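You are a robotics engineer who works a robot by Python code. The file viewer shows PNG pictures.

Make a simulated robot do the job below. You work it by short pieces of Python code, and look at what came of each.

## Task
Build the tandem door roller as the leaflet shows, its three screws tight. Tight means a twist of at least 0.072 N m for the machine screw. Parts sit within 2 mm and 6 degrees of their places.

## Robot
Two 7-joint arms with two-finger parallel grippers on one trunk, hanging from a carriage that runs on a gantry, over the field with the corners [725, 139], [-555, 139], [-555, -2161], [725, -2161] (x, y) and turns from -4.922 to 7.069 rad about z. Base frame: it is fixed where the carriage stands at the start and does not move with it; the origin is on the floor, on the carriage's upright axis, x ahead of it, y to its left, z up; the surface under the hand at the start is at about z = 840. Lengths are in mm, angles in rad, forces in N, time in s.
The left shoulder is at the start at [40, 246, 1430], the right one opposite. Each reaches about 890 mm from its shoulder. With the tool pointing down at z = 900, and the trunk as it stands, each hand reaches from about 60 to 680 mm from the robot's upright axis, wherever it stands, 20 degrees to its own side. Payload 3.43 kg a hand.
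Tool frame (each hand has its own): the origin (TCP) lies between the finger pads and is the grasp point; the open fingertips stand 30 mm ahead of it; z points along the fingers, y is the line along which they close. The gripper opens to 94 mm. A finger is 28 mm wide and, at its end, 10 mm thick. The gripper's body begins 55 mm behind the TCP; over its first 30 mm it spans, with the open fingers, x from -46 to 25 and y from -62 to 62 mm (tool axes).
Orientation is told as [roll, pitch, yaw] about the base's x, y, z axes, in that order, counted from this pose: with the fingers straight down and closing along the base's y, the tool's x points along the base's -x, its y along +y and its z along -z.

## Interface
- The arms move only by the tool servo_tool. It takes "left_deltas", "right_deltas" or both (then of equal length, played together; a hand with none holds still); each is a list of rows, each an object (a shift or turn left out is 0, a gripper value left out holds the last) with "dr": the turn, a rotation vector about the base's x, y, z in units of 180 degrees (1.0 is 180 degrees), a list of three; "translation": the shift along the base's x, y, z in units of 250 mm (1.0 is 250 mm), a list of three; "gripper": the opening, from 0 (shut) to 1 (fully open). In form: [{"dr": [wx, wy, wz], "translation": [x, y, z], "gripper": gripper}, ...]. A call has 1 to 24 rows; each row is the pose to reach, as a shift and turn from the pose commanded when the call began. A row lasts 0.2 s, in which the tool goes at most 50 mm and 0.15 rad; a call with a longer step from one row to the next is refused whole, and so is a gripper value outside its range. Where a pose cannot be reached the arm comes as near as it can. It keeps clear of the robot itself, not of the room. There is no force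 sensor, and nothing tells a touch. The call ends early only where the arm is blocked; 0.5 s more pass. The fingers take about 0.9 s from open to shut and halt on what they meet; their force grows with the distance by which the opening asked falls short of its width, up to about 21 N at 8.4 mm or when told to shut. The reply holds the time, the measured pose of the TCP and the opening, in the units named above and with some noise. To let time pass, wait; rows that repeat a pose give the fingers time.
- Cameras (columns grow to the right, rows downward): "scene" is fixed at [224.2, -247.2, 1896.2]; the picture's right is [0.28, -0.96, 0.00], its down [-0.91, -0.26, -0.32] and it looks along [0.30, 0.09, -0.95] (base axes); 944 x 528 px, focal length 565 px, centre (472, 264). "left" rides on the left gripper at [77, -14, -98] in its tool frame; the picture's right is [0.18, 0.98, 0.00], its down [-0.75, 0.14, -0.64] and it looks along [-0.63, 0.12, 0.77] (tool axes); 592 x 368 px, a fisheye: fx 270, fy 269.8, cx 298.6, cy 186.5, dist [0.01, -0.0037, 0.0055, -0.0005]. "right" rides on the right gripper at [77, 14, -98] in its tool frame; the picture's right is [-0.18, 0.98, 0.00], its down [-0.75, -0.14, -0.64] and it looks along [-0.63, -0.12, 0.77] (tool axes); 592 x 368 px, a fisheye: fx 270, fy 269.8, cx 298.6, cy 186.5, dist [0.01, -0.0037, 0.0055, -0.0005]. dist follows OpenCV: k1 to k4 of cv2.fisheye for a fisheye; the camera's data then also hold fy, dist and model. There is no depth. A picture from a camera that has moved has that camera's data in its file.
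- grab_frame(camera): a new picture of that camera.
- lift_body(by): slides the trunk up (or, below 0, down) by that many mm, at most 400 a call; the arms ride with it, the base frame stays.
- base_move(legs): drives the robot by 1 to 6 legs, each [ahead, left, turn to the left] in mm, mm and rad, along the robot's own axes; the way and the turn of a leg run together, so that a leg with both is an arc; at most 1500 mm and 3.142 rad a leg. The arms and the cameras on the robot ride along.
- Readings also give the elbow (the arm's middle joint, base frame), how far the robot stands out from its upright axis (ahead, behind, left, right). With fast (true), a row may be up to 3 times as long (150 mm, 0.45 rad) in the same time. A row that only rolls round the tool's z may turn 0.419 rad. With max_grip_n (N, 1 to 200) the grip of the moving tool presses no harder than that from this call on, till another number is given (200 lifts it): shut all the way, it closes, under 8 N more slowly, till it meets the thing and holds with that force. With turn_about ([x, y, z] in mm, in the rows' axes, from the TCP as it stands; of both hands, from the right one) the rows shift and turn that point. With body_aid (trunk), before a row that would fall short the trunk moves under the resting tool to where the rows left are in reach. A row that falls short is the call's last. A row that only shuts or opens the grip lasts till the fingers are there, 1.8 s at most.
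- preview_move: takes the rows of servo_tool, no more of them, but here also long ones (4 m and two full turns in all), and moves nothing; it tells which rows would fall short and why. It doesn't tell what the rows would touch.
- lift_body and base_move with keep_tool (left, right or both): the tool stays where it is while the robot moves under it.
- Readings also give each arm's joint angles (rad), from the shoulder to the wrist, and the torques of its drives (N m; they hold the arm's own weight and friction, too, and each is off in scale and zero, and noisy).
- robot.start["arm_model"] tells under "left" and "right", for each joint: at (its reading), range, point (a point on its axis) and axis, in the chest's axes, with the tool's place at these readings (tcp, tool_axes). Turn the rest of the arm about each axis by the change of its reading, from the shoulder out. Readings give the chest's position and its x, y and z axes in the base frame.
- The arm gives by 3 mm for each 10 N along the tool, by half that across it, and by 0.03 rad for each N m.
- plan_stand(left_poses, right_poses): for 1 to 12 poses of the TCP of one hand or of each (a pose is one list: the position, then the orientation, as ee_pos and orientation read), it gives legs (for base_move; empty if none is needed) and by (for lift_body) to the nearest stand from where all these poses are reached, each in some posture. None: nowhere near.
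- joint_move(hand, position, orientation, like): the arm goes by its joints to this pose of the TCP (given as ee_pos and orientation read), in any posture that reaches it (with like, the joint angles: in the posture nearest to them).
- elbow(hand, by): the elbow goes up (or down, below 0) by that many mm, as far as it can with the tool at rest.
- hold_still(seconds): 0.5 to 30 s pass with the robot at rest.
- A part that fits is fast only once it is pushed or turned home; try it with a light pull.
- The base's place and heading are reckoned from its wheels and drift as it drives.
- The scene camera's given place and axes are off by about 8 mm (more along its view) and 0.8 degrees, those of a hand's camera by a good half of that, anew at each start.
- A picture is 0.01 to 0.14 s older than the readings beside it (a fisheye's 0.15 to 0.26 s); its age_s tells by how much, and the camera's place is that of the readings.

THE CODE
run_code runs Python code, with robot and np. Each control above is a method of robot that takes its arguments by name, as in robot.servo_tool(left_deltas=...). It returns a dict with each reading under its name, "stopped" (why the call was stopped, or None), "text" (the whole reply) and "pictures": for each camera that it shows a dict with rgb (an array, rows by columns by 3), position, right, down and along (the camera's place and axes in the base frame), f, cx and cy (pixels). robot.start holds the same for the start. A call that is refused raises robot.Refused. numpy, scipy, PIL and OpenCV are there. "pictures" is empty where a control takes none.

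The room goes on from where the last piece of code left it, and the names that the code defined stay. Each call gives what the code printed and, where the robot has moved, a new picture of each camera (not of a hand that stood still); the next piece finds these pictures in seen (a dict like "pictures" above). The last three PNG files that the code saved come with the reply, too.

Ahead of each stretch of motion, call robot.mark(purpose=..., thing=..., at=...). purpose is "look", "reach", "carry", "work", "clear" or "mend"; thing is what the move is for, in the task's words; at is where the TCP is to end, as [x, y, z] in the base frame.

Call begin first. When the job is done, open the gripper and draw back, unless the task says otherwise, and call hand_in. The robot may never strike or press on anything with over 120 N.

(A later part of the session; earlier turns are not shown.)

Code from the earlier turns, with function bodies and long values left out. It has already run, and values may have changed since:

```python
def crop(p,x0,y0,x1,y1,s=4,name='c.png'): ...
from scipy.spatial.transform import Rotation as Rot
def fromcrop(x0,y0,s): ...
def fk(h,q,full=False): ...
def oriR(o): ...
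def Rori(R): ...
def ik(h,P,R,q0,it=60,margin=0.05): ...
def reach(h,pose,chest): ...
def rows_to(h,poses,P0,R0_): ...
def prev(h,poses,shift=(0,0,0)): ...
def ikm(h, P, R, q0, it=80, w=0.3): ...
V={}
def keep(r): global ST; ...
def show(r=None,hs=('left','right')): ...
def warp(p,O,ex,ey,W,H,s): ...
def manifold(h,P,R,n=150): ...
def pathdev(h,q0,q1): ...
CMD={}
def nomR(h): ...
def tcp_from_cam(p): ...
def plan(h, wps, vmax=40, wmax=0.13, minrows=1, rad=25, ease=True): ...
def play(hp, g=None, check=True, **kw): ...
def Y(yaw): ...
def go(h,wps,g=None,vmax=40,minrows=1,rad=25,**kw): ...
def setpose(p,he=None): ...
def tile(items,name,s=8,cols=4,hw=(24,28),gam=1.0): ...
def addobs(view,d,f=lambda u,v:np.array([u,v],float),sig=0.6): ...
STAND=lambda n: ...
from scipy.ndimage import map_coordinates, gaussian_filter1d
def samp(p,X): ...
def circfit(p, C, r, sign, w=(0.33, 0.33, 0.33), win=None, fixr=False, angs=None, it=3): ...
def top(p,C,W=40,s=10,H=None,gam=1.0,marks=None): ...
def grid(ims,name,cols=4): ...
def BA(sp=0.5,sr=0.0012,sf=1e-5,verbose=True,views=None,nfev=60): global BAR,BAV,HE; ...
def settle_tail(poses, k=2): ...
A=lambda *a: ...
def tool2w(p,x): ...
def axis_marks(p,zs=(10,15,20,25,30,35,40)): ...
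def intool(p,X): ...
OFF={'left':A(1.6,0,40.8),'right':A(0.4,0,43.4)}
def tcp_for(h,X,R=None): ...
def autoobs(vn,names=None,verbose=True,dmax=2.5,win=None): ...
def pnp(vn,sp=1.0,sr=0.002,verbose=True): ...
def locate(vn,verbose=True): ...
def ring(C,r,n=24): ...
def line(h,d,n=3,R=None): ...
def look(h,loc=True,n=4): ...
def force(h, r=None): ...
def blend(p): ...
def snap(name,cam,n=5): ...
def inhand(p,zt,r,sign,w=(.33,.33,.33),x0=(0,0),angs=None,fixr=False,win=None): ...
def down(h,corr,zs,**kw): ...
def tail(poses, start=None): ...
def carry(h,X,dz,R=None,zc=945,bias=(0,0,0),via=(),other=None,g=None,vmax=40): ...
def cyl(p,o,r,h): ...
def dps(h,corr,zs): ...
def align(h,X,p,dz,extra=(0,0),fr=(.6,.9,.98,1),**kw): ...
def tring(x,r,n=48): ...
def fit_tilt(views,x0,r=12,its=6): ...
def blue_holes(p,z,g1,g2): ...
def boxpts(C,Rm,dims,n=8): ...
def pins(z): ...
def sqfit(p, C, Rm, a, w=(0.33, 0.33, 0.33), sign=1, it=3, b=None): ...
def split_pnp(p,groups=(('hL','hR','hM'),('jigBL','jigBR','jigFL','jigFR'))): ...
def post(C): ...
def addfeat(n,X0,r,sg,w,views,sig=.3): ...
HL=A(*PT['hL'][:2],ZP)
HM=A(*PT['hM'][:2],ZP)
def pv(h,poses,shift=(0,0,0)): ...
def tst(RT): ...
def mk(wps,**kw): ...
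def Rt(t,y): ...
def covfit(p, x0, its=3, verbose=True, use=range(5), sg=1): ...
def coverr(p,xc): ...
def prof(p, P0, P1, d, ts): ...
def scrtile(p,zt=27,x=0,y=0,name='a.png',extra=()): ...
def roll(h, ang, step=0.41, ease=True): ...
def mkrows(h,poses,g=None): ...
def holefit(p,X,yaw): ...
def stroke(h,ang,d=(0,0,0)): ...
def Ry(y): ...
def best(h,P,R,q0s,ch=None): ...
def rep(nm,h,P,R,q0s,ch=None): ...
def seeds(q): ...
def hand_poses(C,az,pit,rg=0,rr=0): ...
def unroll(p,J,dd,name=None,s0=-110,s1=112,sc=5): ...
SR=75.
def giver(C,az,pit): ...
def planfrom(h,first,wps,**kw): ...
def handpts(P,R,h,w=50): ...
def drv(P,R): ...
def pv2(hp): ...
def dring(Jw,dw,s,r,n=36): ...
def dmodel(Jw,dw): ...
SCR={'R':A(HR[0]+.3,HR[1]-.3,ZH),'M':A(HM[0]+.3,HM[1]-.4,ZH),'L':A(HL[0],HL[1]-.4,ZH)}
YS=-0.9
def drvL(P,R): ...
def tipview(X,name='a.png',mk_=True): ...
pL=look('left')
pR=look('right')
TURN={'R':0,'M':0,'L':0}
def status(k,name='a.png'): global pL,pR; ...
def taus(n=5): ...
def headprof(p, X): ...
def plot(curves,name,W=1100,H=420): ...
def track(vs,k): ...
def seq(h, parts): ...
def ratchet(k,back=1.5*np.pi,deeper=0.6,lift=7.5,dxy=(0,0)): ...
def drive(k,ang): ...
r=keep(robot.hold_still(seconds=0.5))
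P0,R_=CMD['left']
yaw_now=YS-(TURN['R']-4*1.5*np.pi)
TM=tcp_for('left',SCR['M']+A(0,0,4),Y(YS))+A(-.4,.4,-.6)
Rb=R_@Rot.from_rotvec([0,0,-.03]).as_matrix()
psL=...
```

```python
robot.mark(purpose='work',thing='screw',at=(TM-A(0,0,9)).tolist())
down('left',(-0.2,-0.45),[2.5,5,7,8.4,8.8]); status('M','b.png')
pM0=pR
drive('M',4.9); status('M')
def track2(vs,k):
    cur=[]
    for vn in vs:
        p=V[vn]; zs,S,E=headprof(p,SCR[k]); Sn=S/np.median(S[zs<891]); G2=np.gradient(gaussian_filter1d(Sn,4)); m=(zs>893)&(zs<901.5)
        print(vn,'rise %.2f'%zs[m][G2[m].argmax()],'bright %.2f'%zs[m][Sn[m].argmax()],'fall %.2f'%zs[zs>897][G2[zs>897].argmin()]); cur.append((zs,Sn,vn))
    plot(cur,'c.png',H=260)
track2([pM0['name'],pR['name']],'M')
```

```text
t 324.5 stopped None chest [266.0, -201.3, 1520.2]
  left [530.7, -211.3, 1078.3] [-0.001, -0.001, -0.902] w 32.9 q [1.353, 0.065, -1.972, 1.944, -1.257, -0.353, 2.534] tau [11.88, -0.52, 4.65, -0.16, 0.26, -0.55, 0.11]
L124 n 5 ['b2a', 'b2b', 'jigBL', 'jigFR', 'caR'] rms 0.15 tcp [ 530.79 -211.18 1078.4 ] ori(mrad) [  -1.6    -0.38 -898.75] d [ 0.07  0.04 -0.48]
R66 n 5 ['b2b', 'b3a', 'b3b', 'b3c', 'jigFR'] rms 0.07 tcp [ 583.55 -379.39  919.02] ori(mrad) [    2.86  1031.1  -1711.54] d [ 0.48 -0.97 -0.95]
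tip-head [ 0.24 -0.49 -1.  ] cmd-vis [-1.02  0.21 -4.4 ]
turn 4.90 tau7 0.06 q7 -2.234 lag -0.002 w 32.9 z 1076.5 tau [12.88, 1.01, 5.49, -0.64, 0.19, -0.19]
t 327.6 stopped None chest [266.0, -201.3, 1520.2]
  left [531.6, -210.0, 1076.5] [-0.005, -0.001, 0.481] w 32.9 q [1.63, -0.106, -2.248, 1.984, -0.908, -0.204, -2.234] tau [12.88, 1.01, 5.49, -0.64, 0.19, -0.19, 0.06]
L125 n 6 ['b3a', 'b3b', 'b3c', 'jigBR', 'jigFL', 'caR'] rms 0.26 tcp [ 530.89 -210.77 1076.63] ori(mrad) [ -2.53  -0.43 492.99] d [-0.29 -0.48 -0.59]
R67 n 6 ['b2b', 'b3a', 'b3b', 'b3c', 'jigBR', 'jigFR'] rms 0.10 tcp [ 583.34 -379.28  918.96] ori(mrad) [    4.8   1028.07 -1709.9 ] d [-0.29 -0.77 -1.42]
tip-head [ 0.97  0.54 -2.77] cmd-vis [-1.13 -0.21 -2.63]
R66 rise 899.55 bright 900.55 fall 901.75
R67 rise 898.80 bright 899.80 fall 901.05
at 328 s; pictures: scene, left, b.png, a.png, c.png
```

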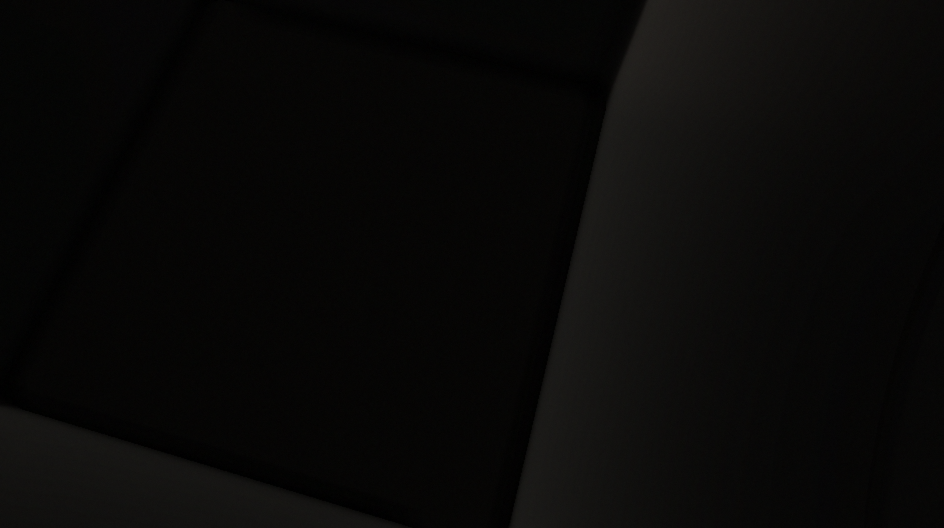

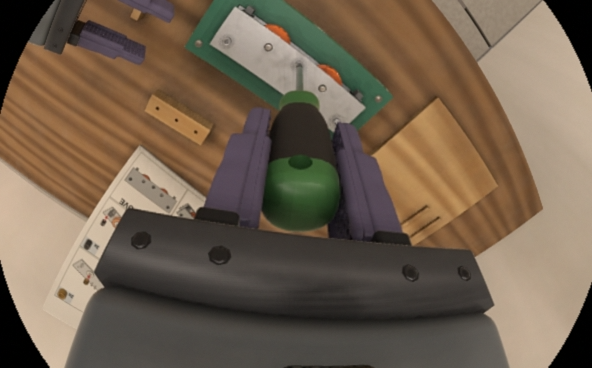

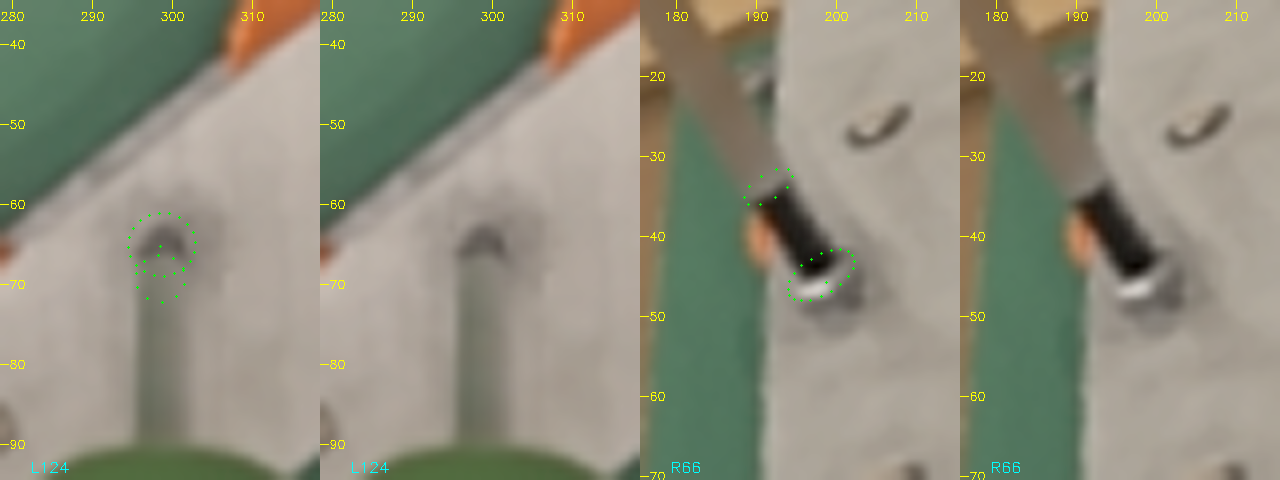

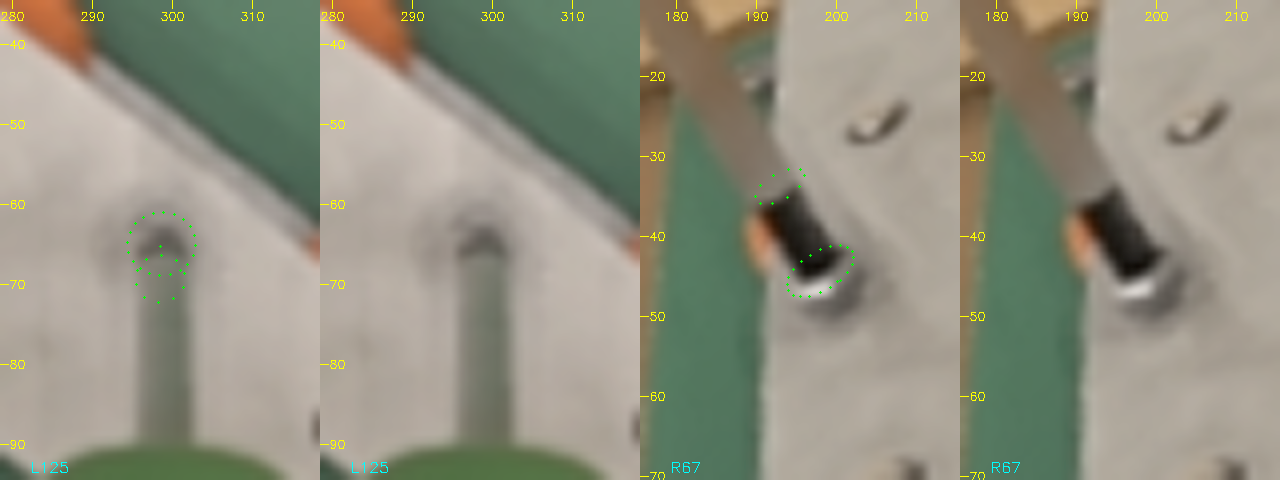

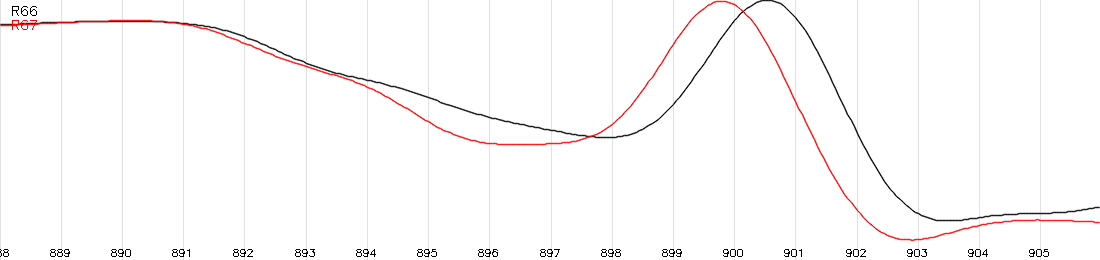

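```python
vs=[pM0['name'],pR['name']]
for j in range(2):
    ratchet('M',deeper=0.55); t=drive('M',1.5*np.pi)
    pR=look('right'); vs.append(pR['name'])
    if t<-0.02: break
status('M'); track2(vs,'M')
```

```text
turn 9.61 tau7 0.08 q7 -2.25 lag -0.006 w 32.9 z 1075.5 tau [13.28, 1.24, 4.94, -0.32, 0.44, -0.34]
R68 n 5 ['b2b', 'b3a', 'b3b', 'jigBR', 'jigFR'] rms 0.09 tcp [ 583.12 -379.26  919.13] ori(mrad) [    4.16  1029.98 -1709.94] d [-0.86 -1.22 -0.62]
turn 14.32 tau7 0.14 q7 -2.246 lag -0.004 w 32.9 z 1074.5 tau [12.78, 0.95, 5.04, -0.1, 0.4, -0.36]
R69 n 5 ['b2b', 'b3a', 'b3b', 'b3c', 'jigBR'] rms 0.08 tcp [ 583.08 -378.79  919.64] ori(mrad) [    5.43  1031.43 -1709.75] d [-0.17 -0.68  0.09]
t 342.4 stopped None chest [265.7, -201.2, 1525.6]
  left [530.0, -212.0, 1074.5] [0.001, -0.006, 0.479] w 32.9 q [1.6, -0.11, -2.246, 1.963, -0.927, -0.218, -2.246] tau [12.78, 0.95, 5.04, -0.1, 0.4, -0.36, 0.14]
L126 n 6 ['b3a', 'b3b', 'b3c', 'jigBR', 'jigFL', 'caR'] rms 0.19 tcp [ 530.27 -212.17 1075.43] ori(mrad) [  1.92  -6.42 481.25] d [ 0.58 -0.43  0.17]
R70 n 6 ['b2b', 'b3a', 'b3b', 'b3c', 'jigBR', 'jigFR'] rms 0.10 tcp [ 583.06 -378.76  919.77] ori(mrad) [    4.37  1031.17 -1711.01] d [-0.19 -0.66  0.22]
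tip-head [ 0.93  0.34 -3.96] cmd-vis [-0.51  1.2  -2.53]
R66 rise 899.55 bright 900.55 fall 901.75
R67 rise 898.80 bright 899.80 fall 901.05
R68 rise 898.10 bright 899.10 fall 900.30
R69 rise 897.35 bright 898.30 fall 899.60
at 342 s; pictures: scene, a.png, c.png
```

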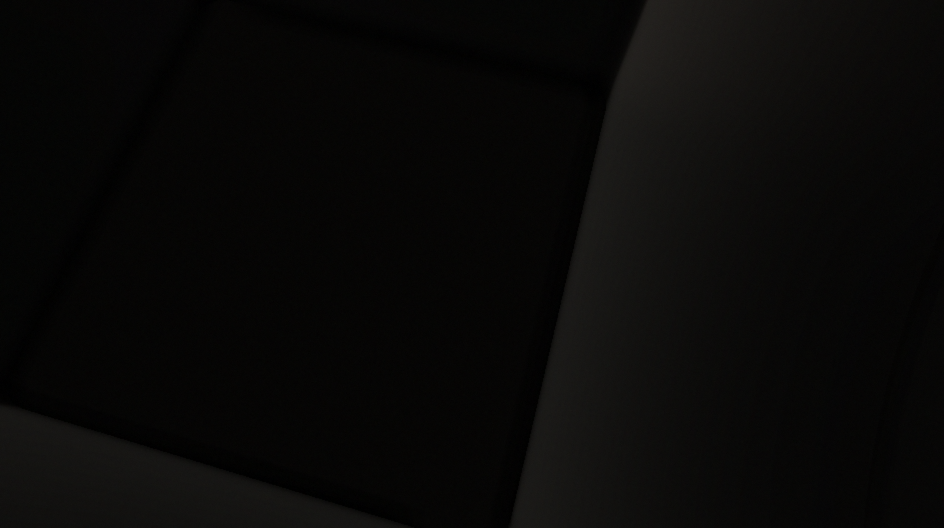

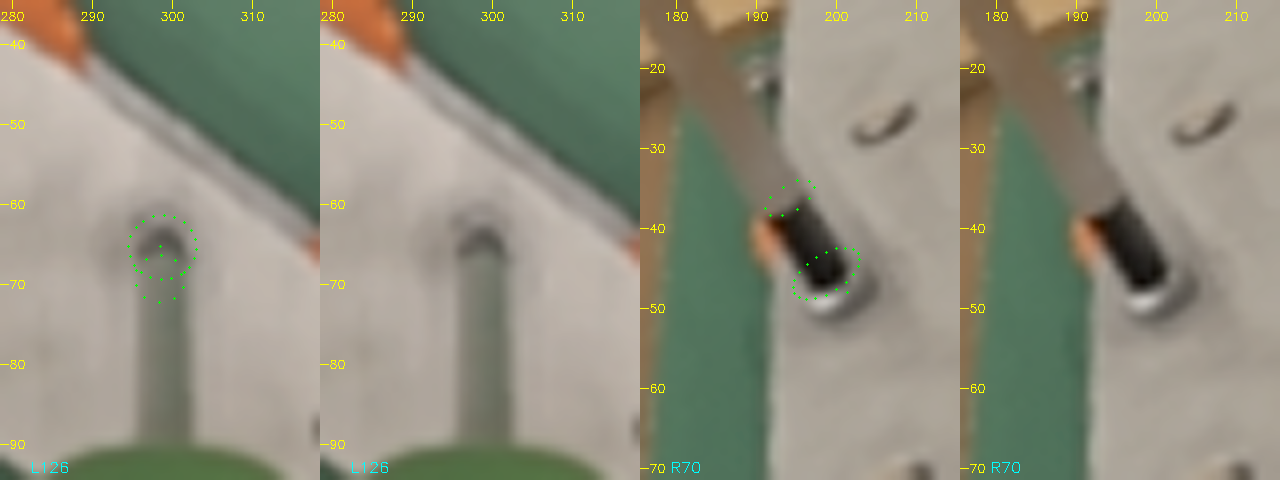

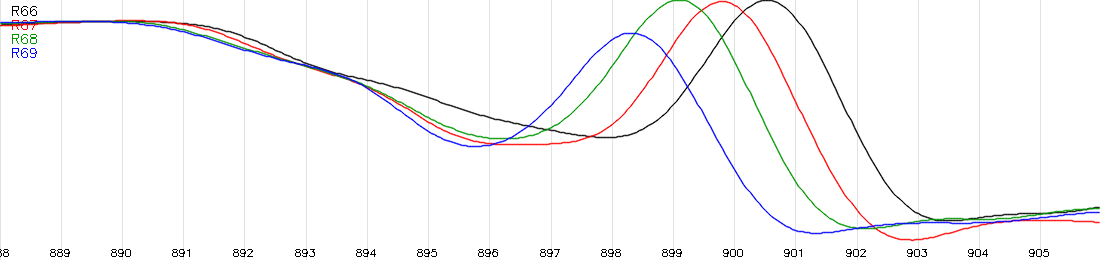

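```python
def finish(k,maxstrokes=2,step=np.pi/4):
    for j in range(maxstrokes):
        ratchet(k,deeper=0.6)
        for i in range(int(round(1.5*np.pi/step))):
            t=drive(k,step)
            if t<-0.01: return True
    return False
ok=finish('M'); print(ok); status('M'); vs.append(pR['name']); track2(vs,'M')
```

```text
turn 15.11 tau7 0.09 q7 1.585 lag 0.001 w 32.9 z 1074.4 tau [12.78, -0.76, 5.61, 0.18, 0.35, -0.26]
turn 15.90 tau7 0.07 q7 0.845 lag -0.002 w 32.9 z 1074.3 tau [13.3, 0.6, 5.41, -0.14, 0.51, -0.61]
turn 16.68 tau7 0.06 q7 0.106 lag -0.001 w 32.9 z 1073.7 tau [11.66, 0.88, 4.4, -1.19, 0.44, -0.43]
turn 17.47 tau7 0.1 q7 -0.679 lag -0.003 w 32.9 z 1073.6 tau [12.73, 1.17, 4.26, -0.09, 0.24, -0.36]
turn 18.25 tau7 0.05 q7 -1.456 lag -0.004 w 32.9 z 1075.3 tau [13.27, 0.9, 5.03, -0.28, 0.41, -0.47]
turn 19.04 tau7 0.04 q7 -2.244 lag -0.006 w 32.9 z 1075.2 tau [13.41, 0.93, 5.37, 0.06, 0.5, -0.25]
turn 19.82 tau7 0.14 q7 1.587 lag 0.001 w 32.9 z 1075.1 tau [13.17, -0.31, 5.11, 0.75, 0.05, -0.23]
turn 20.61 tau7 -0.03 q7 0.857 lag 0.003 w 32.9 z 1075.1 tau [12.4, -0.48, 5.1, -0.44, 0.2, -0.37]
True
t 359.7 stopped None chest [267.1, -201.2, 1524.6]
  left [529.7, -210.5, 1075.1] [-0.002, -0.004, -2.655] w 32.9 q [1.531, -0.052, -2.18, 1.953, -1.011, -0.248, 0.857] tau [12.4, -0.48, 5.1, -0.44, 0.2, -0.37, -0.03]
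L127 n 5 ['b3b', 'b3c', 'jigBR', 'jigFL', 'caR'] rms 0.19 tcp [ 531.69 -211.1  1074.85] ori(mrad) [   -3.13    -3.92 -2651.89] d [ 1.66 -0.43 -0.07]
R71 n 6 ['b2b', 'b3a', 'b3b', 'b3c', 'jigBR', 'jigFR'] rms 0.12 tcp [ 583.39 -379.34  918.87] ori(mrad) [    1.06  1030.97 -1711.75] d [-0.63 -1.04 -1.18]
tip-head [-0.47  0.17 -4.54] cmd-vis [-1.93  0.13 -3.15]
R66 rise 899.55 bright 900.55 fall 901.75
R67 rise 898.80 bright 899.80 fall 901.05
R68 rise 898.10 bright 899.10 fall 900.30
R69 rise 897.35 bright 898.30 fall 899.60
R71 rise 896.90 bright 897.95 fall 899.25
at 360 s; pictures: scene, left, a.png, c.png
```

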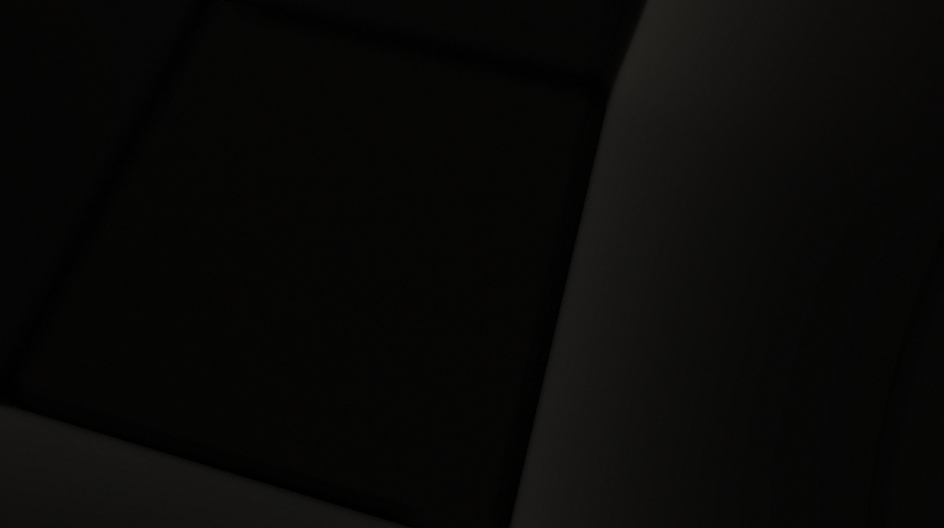

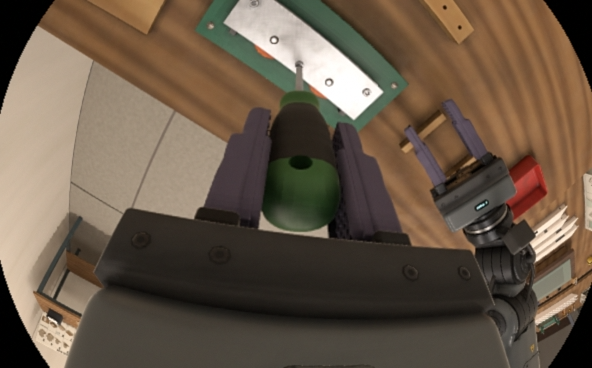

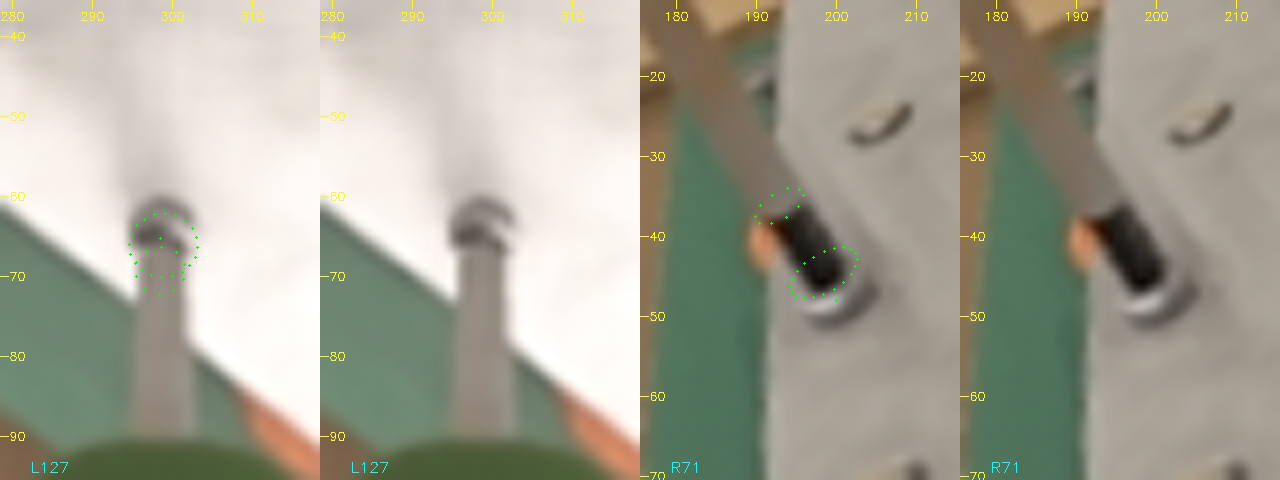

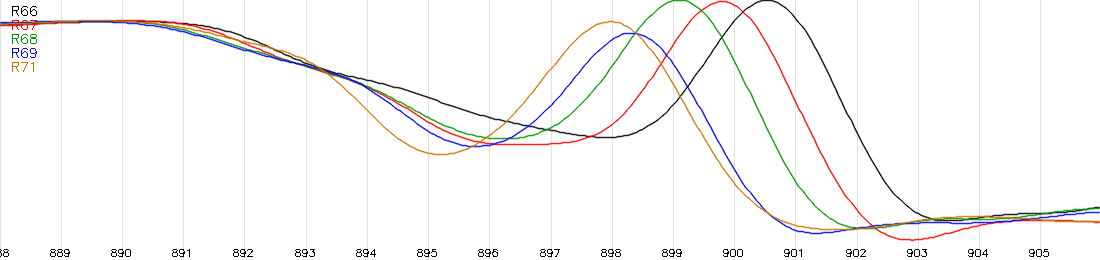

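```python
for i in range(3):
    t=drive('M',0.3)
    if t<-0.1: break
r=keep(robot.hold_still(seconds=0.5)); print(r['left_joint torques'],r['left_orientation'])
```

```text
turn 20.91 tau7 -0.16 q7 0.579 lag 0.009 w 32.9 z 1074.7 tau [13.43, 1.17, 4.53, -0.09, 0.03, -0.4]
[13.13, 0.91, 4.57, -0.27, -0.04, -0.45, -0.14] [0.001, -0.002, -2.949]
at 361 s; pictures: scene, left
```

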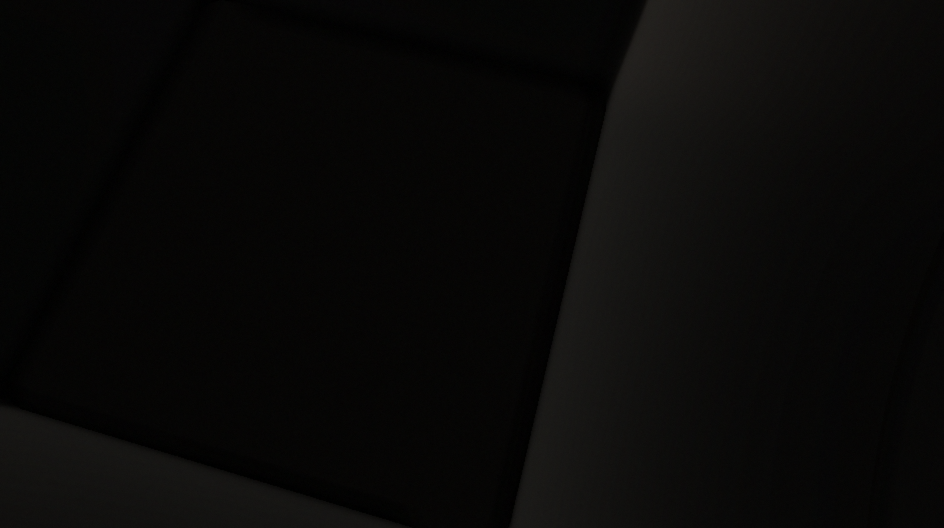

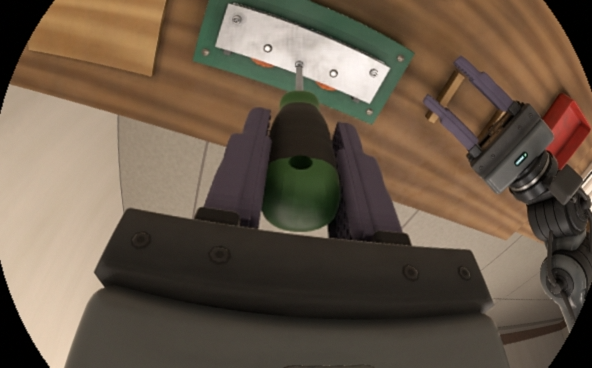

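```python
P0,R_=CMD['left']; yaw_now=YS-(TURN['M']-4*1.5*np.pi); print(yaw_now, Rori(R_))
SCR['L']=A(HL[0]+.1,HL[1]-.3,899.2)
TLs=tcp_for('left',SCR['L']+A(0,0,4),Y(YS))+A(-.6,0,-.8)
robot.mark(purpose='carry',thing='screwdriver',at=TLs.tolist())
Rb=R_@Rot.from_rotvec([0,0,-.03]).as_matrix()
psL=planfrom('left',[(P0+A(0,0,2),Rb),(P0+A(0,0,7),Rb),(P0+A(0,0,14),Rb)],[(P0+A(2,6,22),Y(yaw_now+.3)),(TLs+A(-2,-6,10),Y(YS-.2)),(TLs,Y(YS))],rad=12,wmax=.148); print(len(psL))
play({'left':psL}); status('L')
```

```text
-2.958407346410213 [ 0.    0.   -2.96]
22
t 365.3 stopped None chest [266.6, -200.7, 1525.4]
  left [554.5, -136.5, 1083.2] [0.003, -0.003, -0.901] w 32.9 q [1.424, 0.281, -2.056, 2.056, -1.159, -0.367, 2.4] tau [15.34, 0.66, 6.65, 1.73, 0.27, -0.18, 0.04]
L128 n 5 ['b2a', 'jigBL', 'jigFL', 'jigFR', 'caR'] rms 0.21 tcp [ 554.56 -135.75 1083.5 ] ori(mrad) [   1.37   -2.15 -897.26] d [0.02 0.55 0.62]
R72 n 6 ['b2b', 'b3a', 'b3b', 'b3c', 'jigBR', 'jigFR'] rms 0.10 tcp [ 583.27 -379.15  918.96] ori(mrad) [    3.01  1031.01 -1710.97] d [ 0.06 -0.93 -0.25]
tip-head [0.71 0.89 4.3 ] cmd-vis [-0.87 -1.04 -1.1 ]
at 365 s; pictures: scene, left, a.png
```

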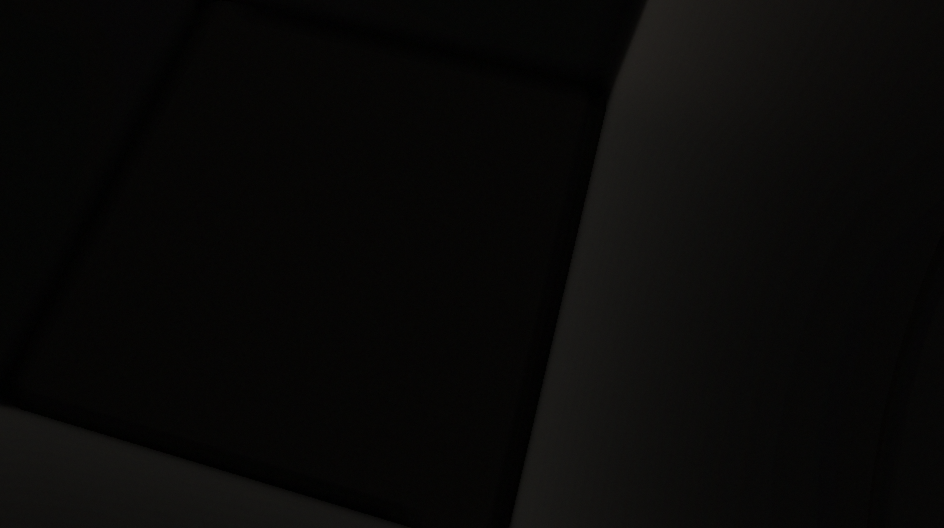

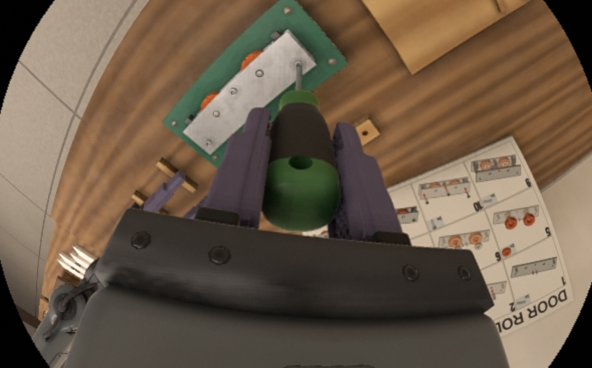

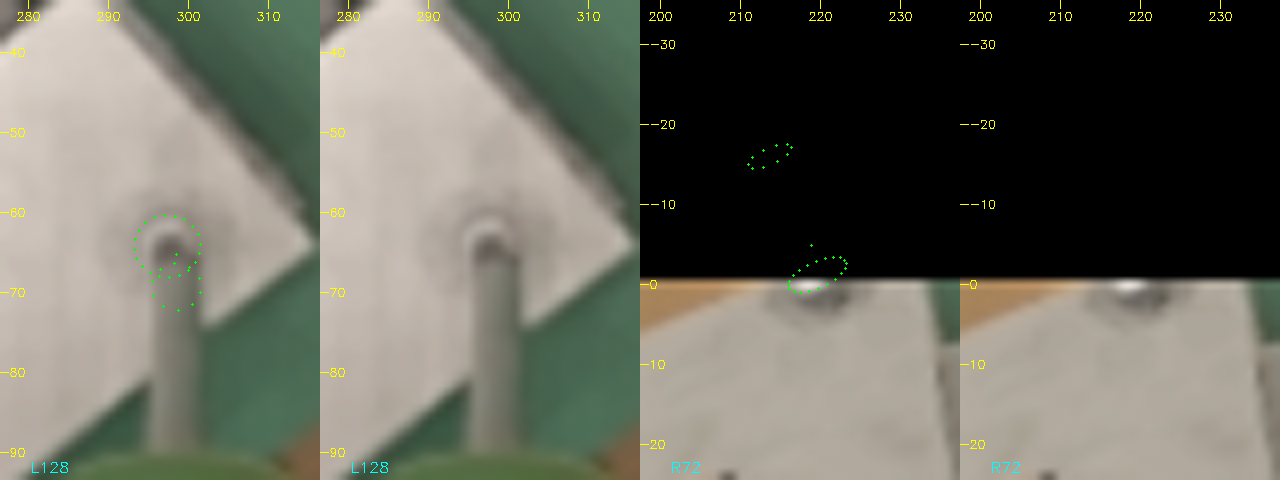

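```python
robot.mark(purpose='work',thing='screw',at=(TLs-A(0,0,9)).tolist())
down('left',(-0.35,-0.55),[2.5,5,7,8.2,8.6]); status('L','b.png')
e=tool2w(pL,OFF['left'])-SCR['L']; assert e[2]<-0.3 and np.hypot(*e[:2])<1.8, e
vs=[pR['name']]
drive('L',4.9); status('L'); vs.append(pR['name']); track2(vs,'L')
```

```text
t 366.4 stopped None chest [266.8, -200.6, 1525.5]
  left [553.8, -137.2, 1076.8] [0.005, -0.003, -0.903] w 32.9 q [1.41, 0.276, -2.063, 2.04, -1.15, -0.379, 2.389] tau [12.13, -0.19, 5.18, 0.51, 0.25, -0.15, 0.06]
L129 n 6 ['b2a', 'jigBL', 'jigBR', 'jigFL', 'jigFR', 'caR'] rms 0.15 tcp [ 554.19 -137.34 1077.23] ori(mrad) [   3.72   -3.21 -900.  ] d [-0.02 -0.26  0.82]
R73 n 5 ['b2b', 'b3a', 'b3b', 'b3c', 'jigFR'] rms 0.05 tcp [ 583.72 -379.44  919.09] ori(mrad) [    2.99  1031.13 -1711.29] d [ 0.21 -1.28 -0.17]
tip-head [ 0.79 -0.59 -1.96] cmd-vis [-0.85  0.   -3.43]
turn 4.90 tau7 0.1 q7 -2.428 lag -0.002 w 32.7 z 1076.1 tau [13.65, 0.14, 4.89, 1.32, 0.78, 0.25]
t 369.6 stopped None chest [266.9, -200.6, 1525.5]
  left [553.8, -136.6, 1076.1] [-0.002, -0.007, 0.481] w 32.7 q [1.592, 0.148, -2.274, 2.061, -0.927, -0.295, -2.428] tau [13.65, 0.14, 4.89, 1.32, 0.78, 0.25, 0.1]
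L130 n 5 ['b2b', 'b3a', 'b3b', 'b3c', 'jigFL'] rms 0.09 tcp [ 553.97 -136.84 1076.19] ori(mrad) [ -3.31  -6.29 482.72] d [-0.37 -0.23  0.42]
R74 n 6 ['b2b', 'b3a', 'b3b', 'b3c', 'jigBR', 'jigFR'] rms 0.08 tcp [ 583.93 -379.37  919.36] ori(mrad) [    2.94  1030.87 -1711.45] d [-0.   -1.15 -0.13]
tip-head [ 1.12  0.7  -3.  ] cmd-vis [-0.64 -0.5  -2.39]
R73 rise 899.20 bright 901.50 fall 905.65
R74 rise 898.50 bright 899.45 fall 900.25
at 370 s; pictures: scene, left, b.png, a.png, c.png
```

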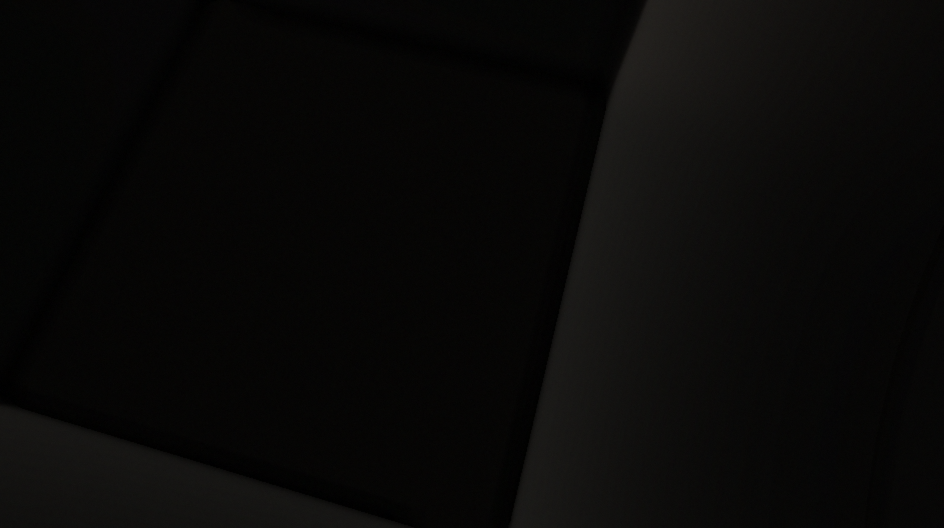

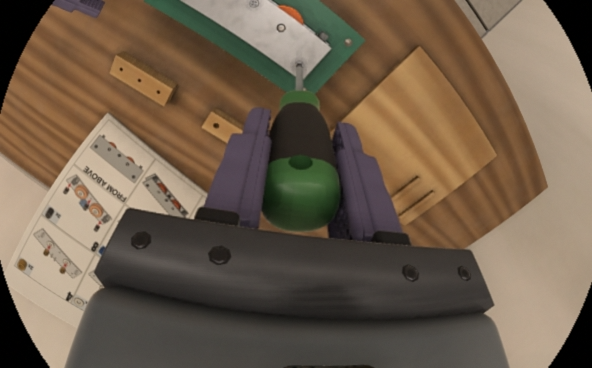

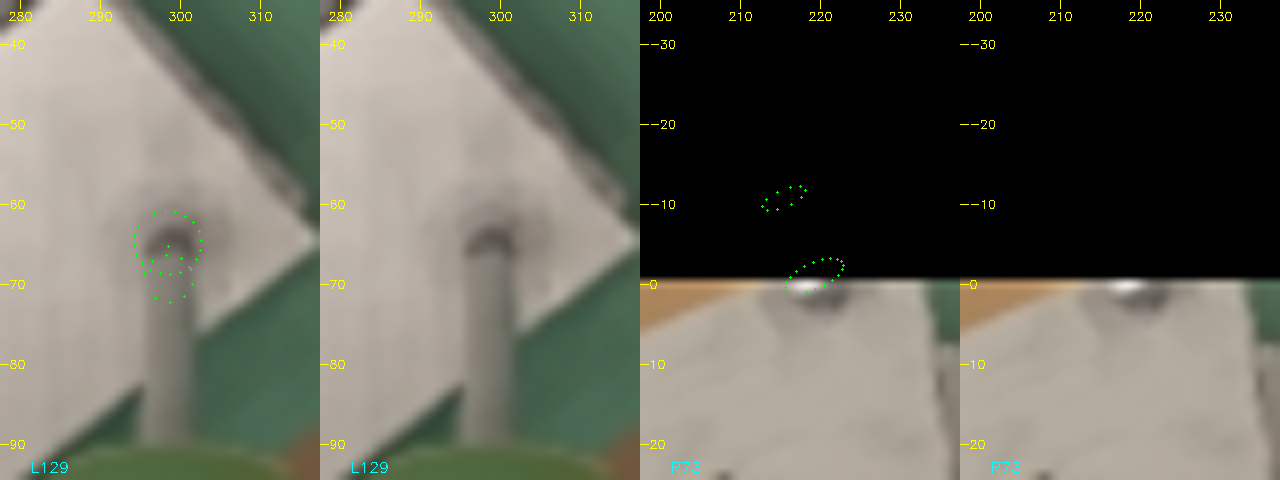

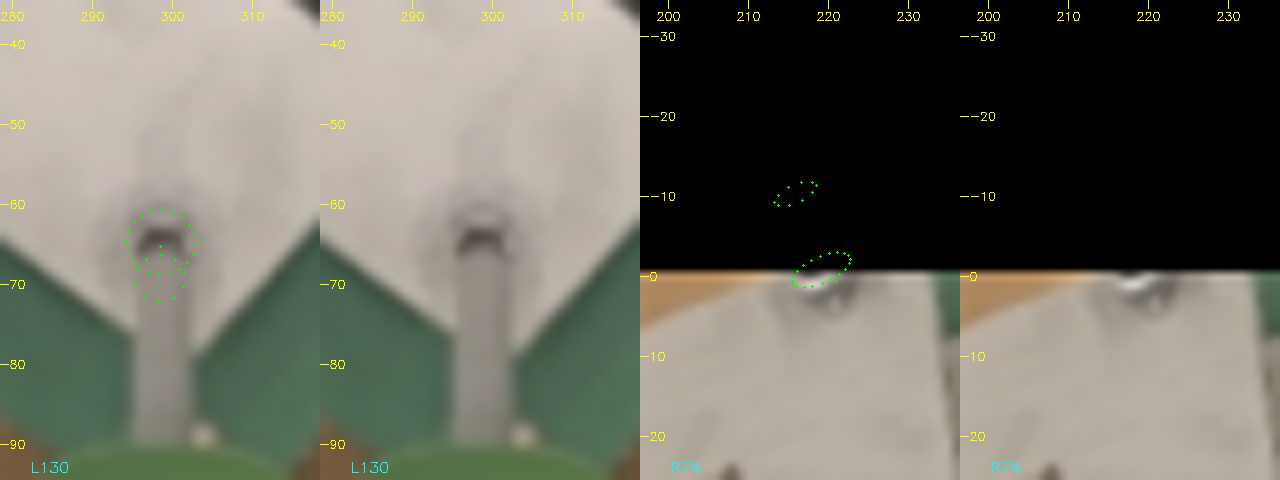

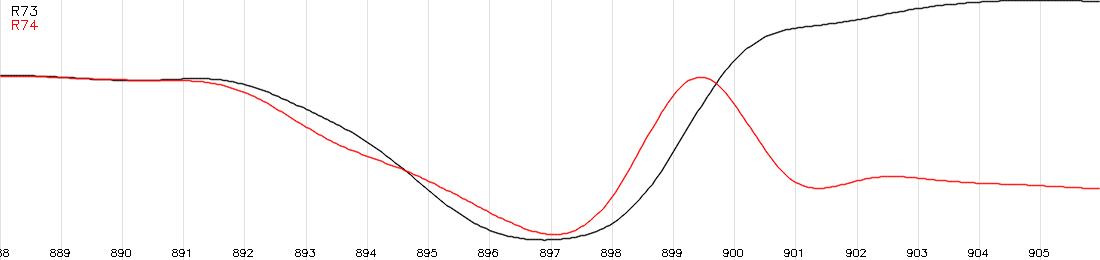

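```python
done=False
for j in range(2):
    ratchet('L',deeper=0.55); t=drive('L',1.5*np.pi)
    pR=look('right'); vs.append(pR['name'])
    if t<-0.02: done=True; break
status('L'); track2(vs,'L')
```

```text
turn 9.61 tau7 0.08 q7 -2.436 lag -0.001 w 32.7 z 1076.0 tau [13.14, 0.35, 4.35, 0.09, 0.57, -0.09]
R75 n 6 ['b2b', 'b3a', 'b3b', 'b3c', 'jigBR', 'jigFR'] rms 0.14 tcp [ 583.77 -378.59  918.99] ori(mrad) [    3.12  1030.1  -1710.72] d [-0.32  0.46 -0.86]
turn 14.32 tau7 0.1 q7 -2.426 lag -0.003 w 32.7 z 1075.8 tau [14.09, -0.17, 4.78, 0.22, 0.65, 0.02]
R76 n 6 ['b2b', 'b3a', 'b3b', 'b3c', 'jigBR', 'jigFR'] rms 0.10 tcp [ 583.64 -378.98  919.1 ] ori(mrad) [    4.41  1030.06 -1710.19] d [ 0.36 -1.17 -0.45]
t 384.2 stopped None chest [266.5, -199.6, 1527.1]
  left [553.3, -137.3, 1075.8] [0.002, -0.006, 0.48] w 32.7 q [1.592, 0.143, -2.279, 2.056, -0.923, -0.291, -2.426] tau [14.09, -0.17, 4.78, 0.22, 0.65, 0.02, 0.1]
L131 n 1 ['jigFL'] rms 0.16 tcp [ 552.45 -139.76 1075.18] ori(mrad) [  1.03  -4.5  480.47] d [-1.44 -3.33 -0.49]
R77 n 6 ['b2b', 'b3a', 'b3b', 'b3c', 'jigBR', 'jigFR'] rms 0.08 tcp [ 583.65 -378.98  919.09] ori(mrad) [    4.3   1030.09 -1710.23] d [ 0.37 -1.17 -0.46]
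tip-head [-1.04 -1.69 -4.01] cmd-vis [ 0.88  2.42 -2.48]
R73 rise 899.20 bright 901.50 fall 905.65
R74 rise 898.50 bright 899.45 fall 900.25
R75 rise 897.90 bright 898.85 fall 899.80
R76 rise 897.10 bright 898.10 fall 899.20
at 384 s; pictures: scene, a.png, c.png
```

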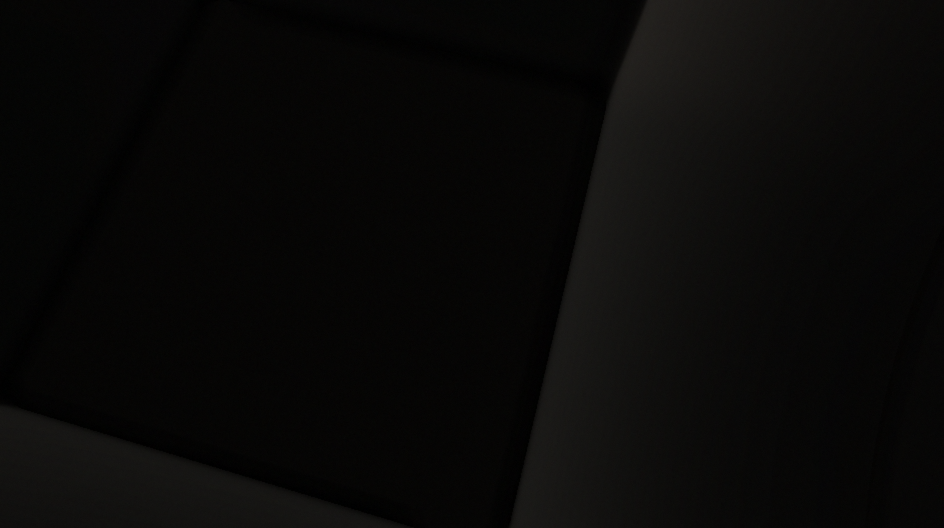

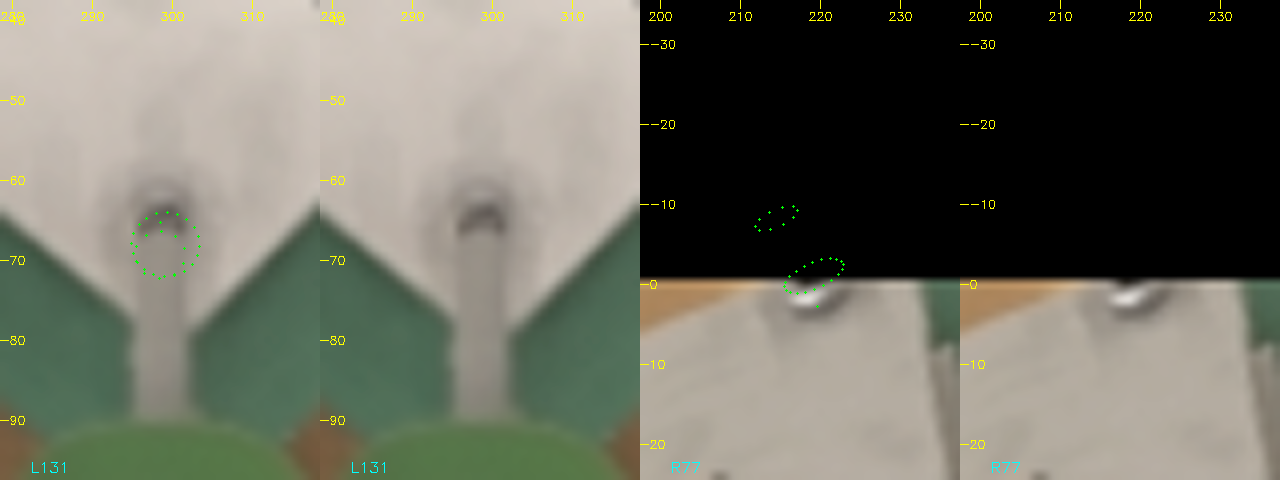

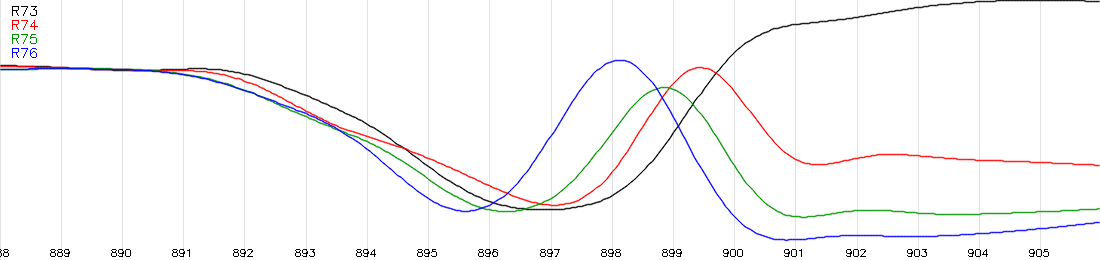

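```python
ratchet('L',deeper=0.6); backs=3*1.5*np.pi
for a in (3*np.pi/4,np.pi/4,np.pi/4,np.pi/4):
    t=drive('L',a)
    if t<-0.01: break
status('L'); vs.append(pR['name']); track2(vs,'L')
```

```text
turn 16.68 tau7 0.15 q7 -0.093 lag -0.002 w 32.7 z 1075.4 tau [13.54, 0.05, 4.86, -0.74, 0.16, -0.63]
turn 17.47 tau7 0.05 q7 -0.871 lag -0.004 w 32.7 z 1075.3 tau [14.78, 1.12, 5.29, 0.09, 0.26, -0.73]
turn 18.25 tau7 0.15 q7 -1.663 lag -0.003 w 32.7 z 1074.2 tau [14.42, 0.21, 5.27, 0.62, 0.24, -0.36]
turn 19.04 tau7 -0.1 q7 -2.412 lag 0.005 w 32.7 z 1073.8 tau [13.91, -0.06, 4.88, 0.72, 0.39, -0.11]
t 393.7 stopped None chest [266.0, -201.1, 1524.0]
  left [553.7, -136.7, 1073.8] [-0.003, -0.006, 0.488] w 32.7 q [1.597, 0.143, -2.278, 2.065, -0.925, -0.293, -2.412] tau [13.91, -0.06, 4.88, 0.72, 0.39, -0.11, -0.1]
L132 n 1 ['jigFL'] rms 0.15 tcp [ 551.67 -139.   1073.75] ori(mrad) [ -3.73  -4.54 488.43] d [-1.59 -2.27 -0.44]
R78 n 6 ['b2b', 'b3a', 'b3b', 'b3c', 'jigBR', 'jigFR'] rms 0.09 tcp [ 583.93 -379.07  919.42] ori(mrad) [    4.81  1030.06 -1709.63] d [ 0.46 -0.62 -0.39]
tip-head [-1.42 -1.67 -5.44] cmd-vis [ 1.67  1.66 -1.65]
R73 rise 899.20 bright 901.50 fall 905.65
R74 rise 898.50 bright 899.45 fall 900.25
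R75 rise 897.90 bright 898.85 fall 899.80
R76 rise 897.10 bright 898.10 fall 899.20
R78 rise 896.50 bright 897.60 fall 898.75
at 394 s; pictures: scene, a.png, c.png
```

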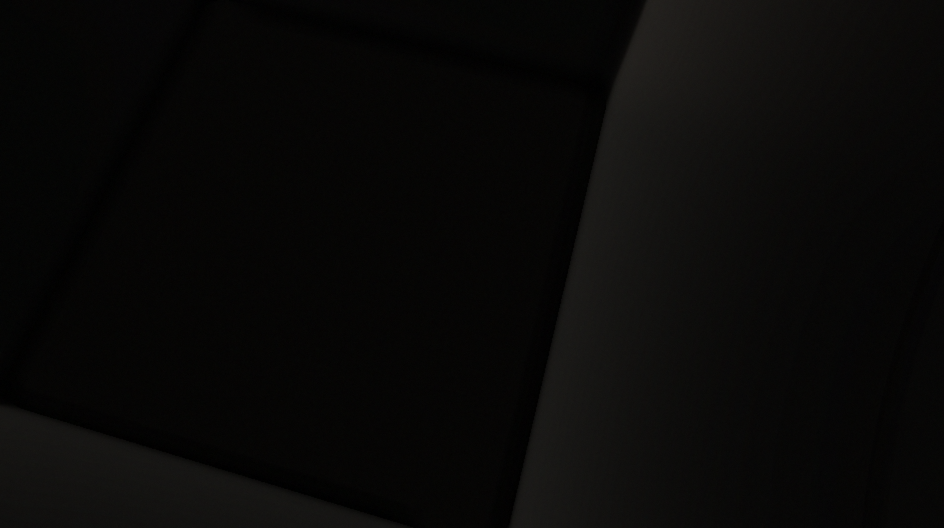

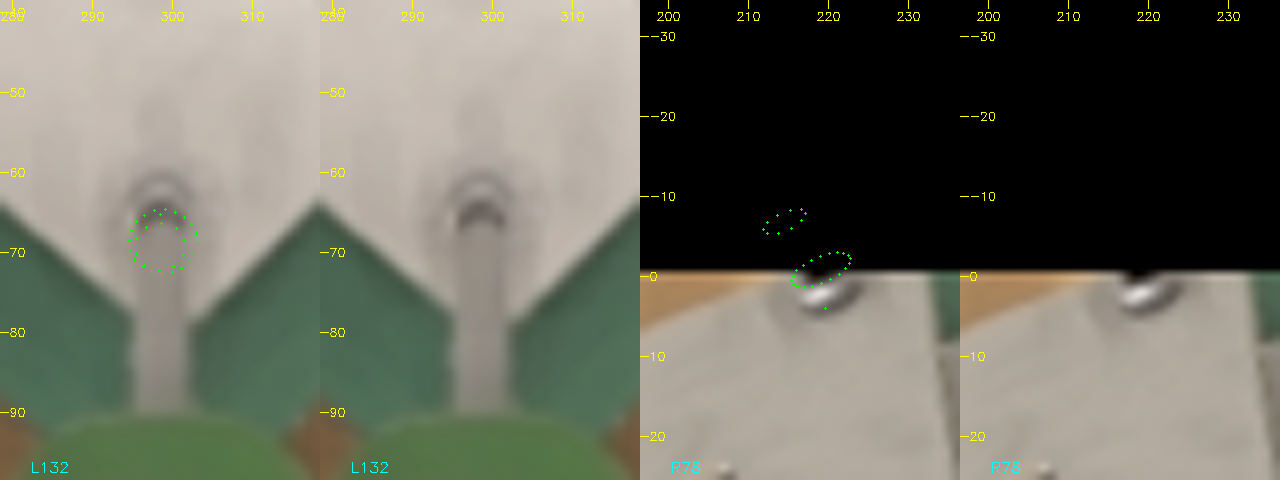

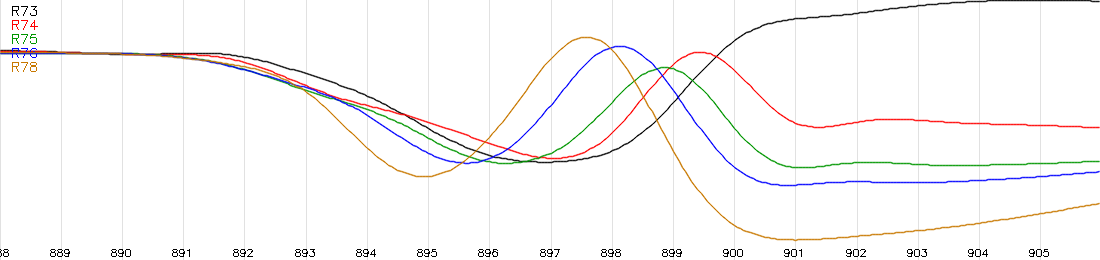

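```python
t=drive('L',0.15)
r=keep(robot.hold_still(seconds=0.5)); print(r['left_joint torques'],r['left_orientation'])
pL=look('left',loc=False); pR=look('right'); p=pL
Jl=tool2w(p,[0,0,SR]); dl=p['tcp'][1][:,2]
tile([(V['L113'],(298,135)),(p,(298,135))],'a.png',s=5,cols=2,hw=(55,100),gam=.6)
crop(pR,150,0,330,190,5,'b.png')
```

```text
turn 19.19 tau7 -0.14 q7 -2.562 lag 0.003 w 32.7 z 1075.2 tau [13.91, -0.13, 4.85, 1.05, 0.41, -0.18]
[13.61, 0.24, 5.19, 0.83, 0.5, -0.09, -0.17] [0.002, -0.004, 0.336]
R79 n 6 ['b2b', 'b3a', 'b3b', 'b3c', 'jigBR', 'jigFR'] rms 0.09 tcp [ 583.62 -379.04  919.18] ori(mrad) [    4.33  1030.32 -1709.77] d [ 0.1  -0.74 -0.64]
at 395 s; pictures: scene, left, a.png, b.png
```

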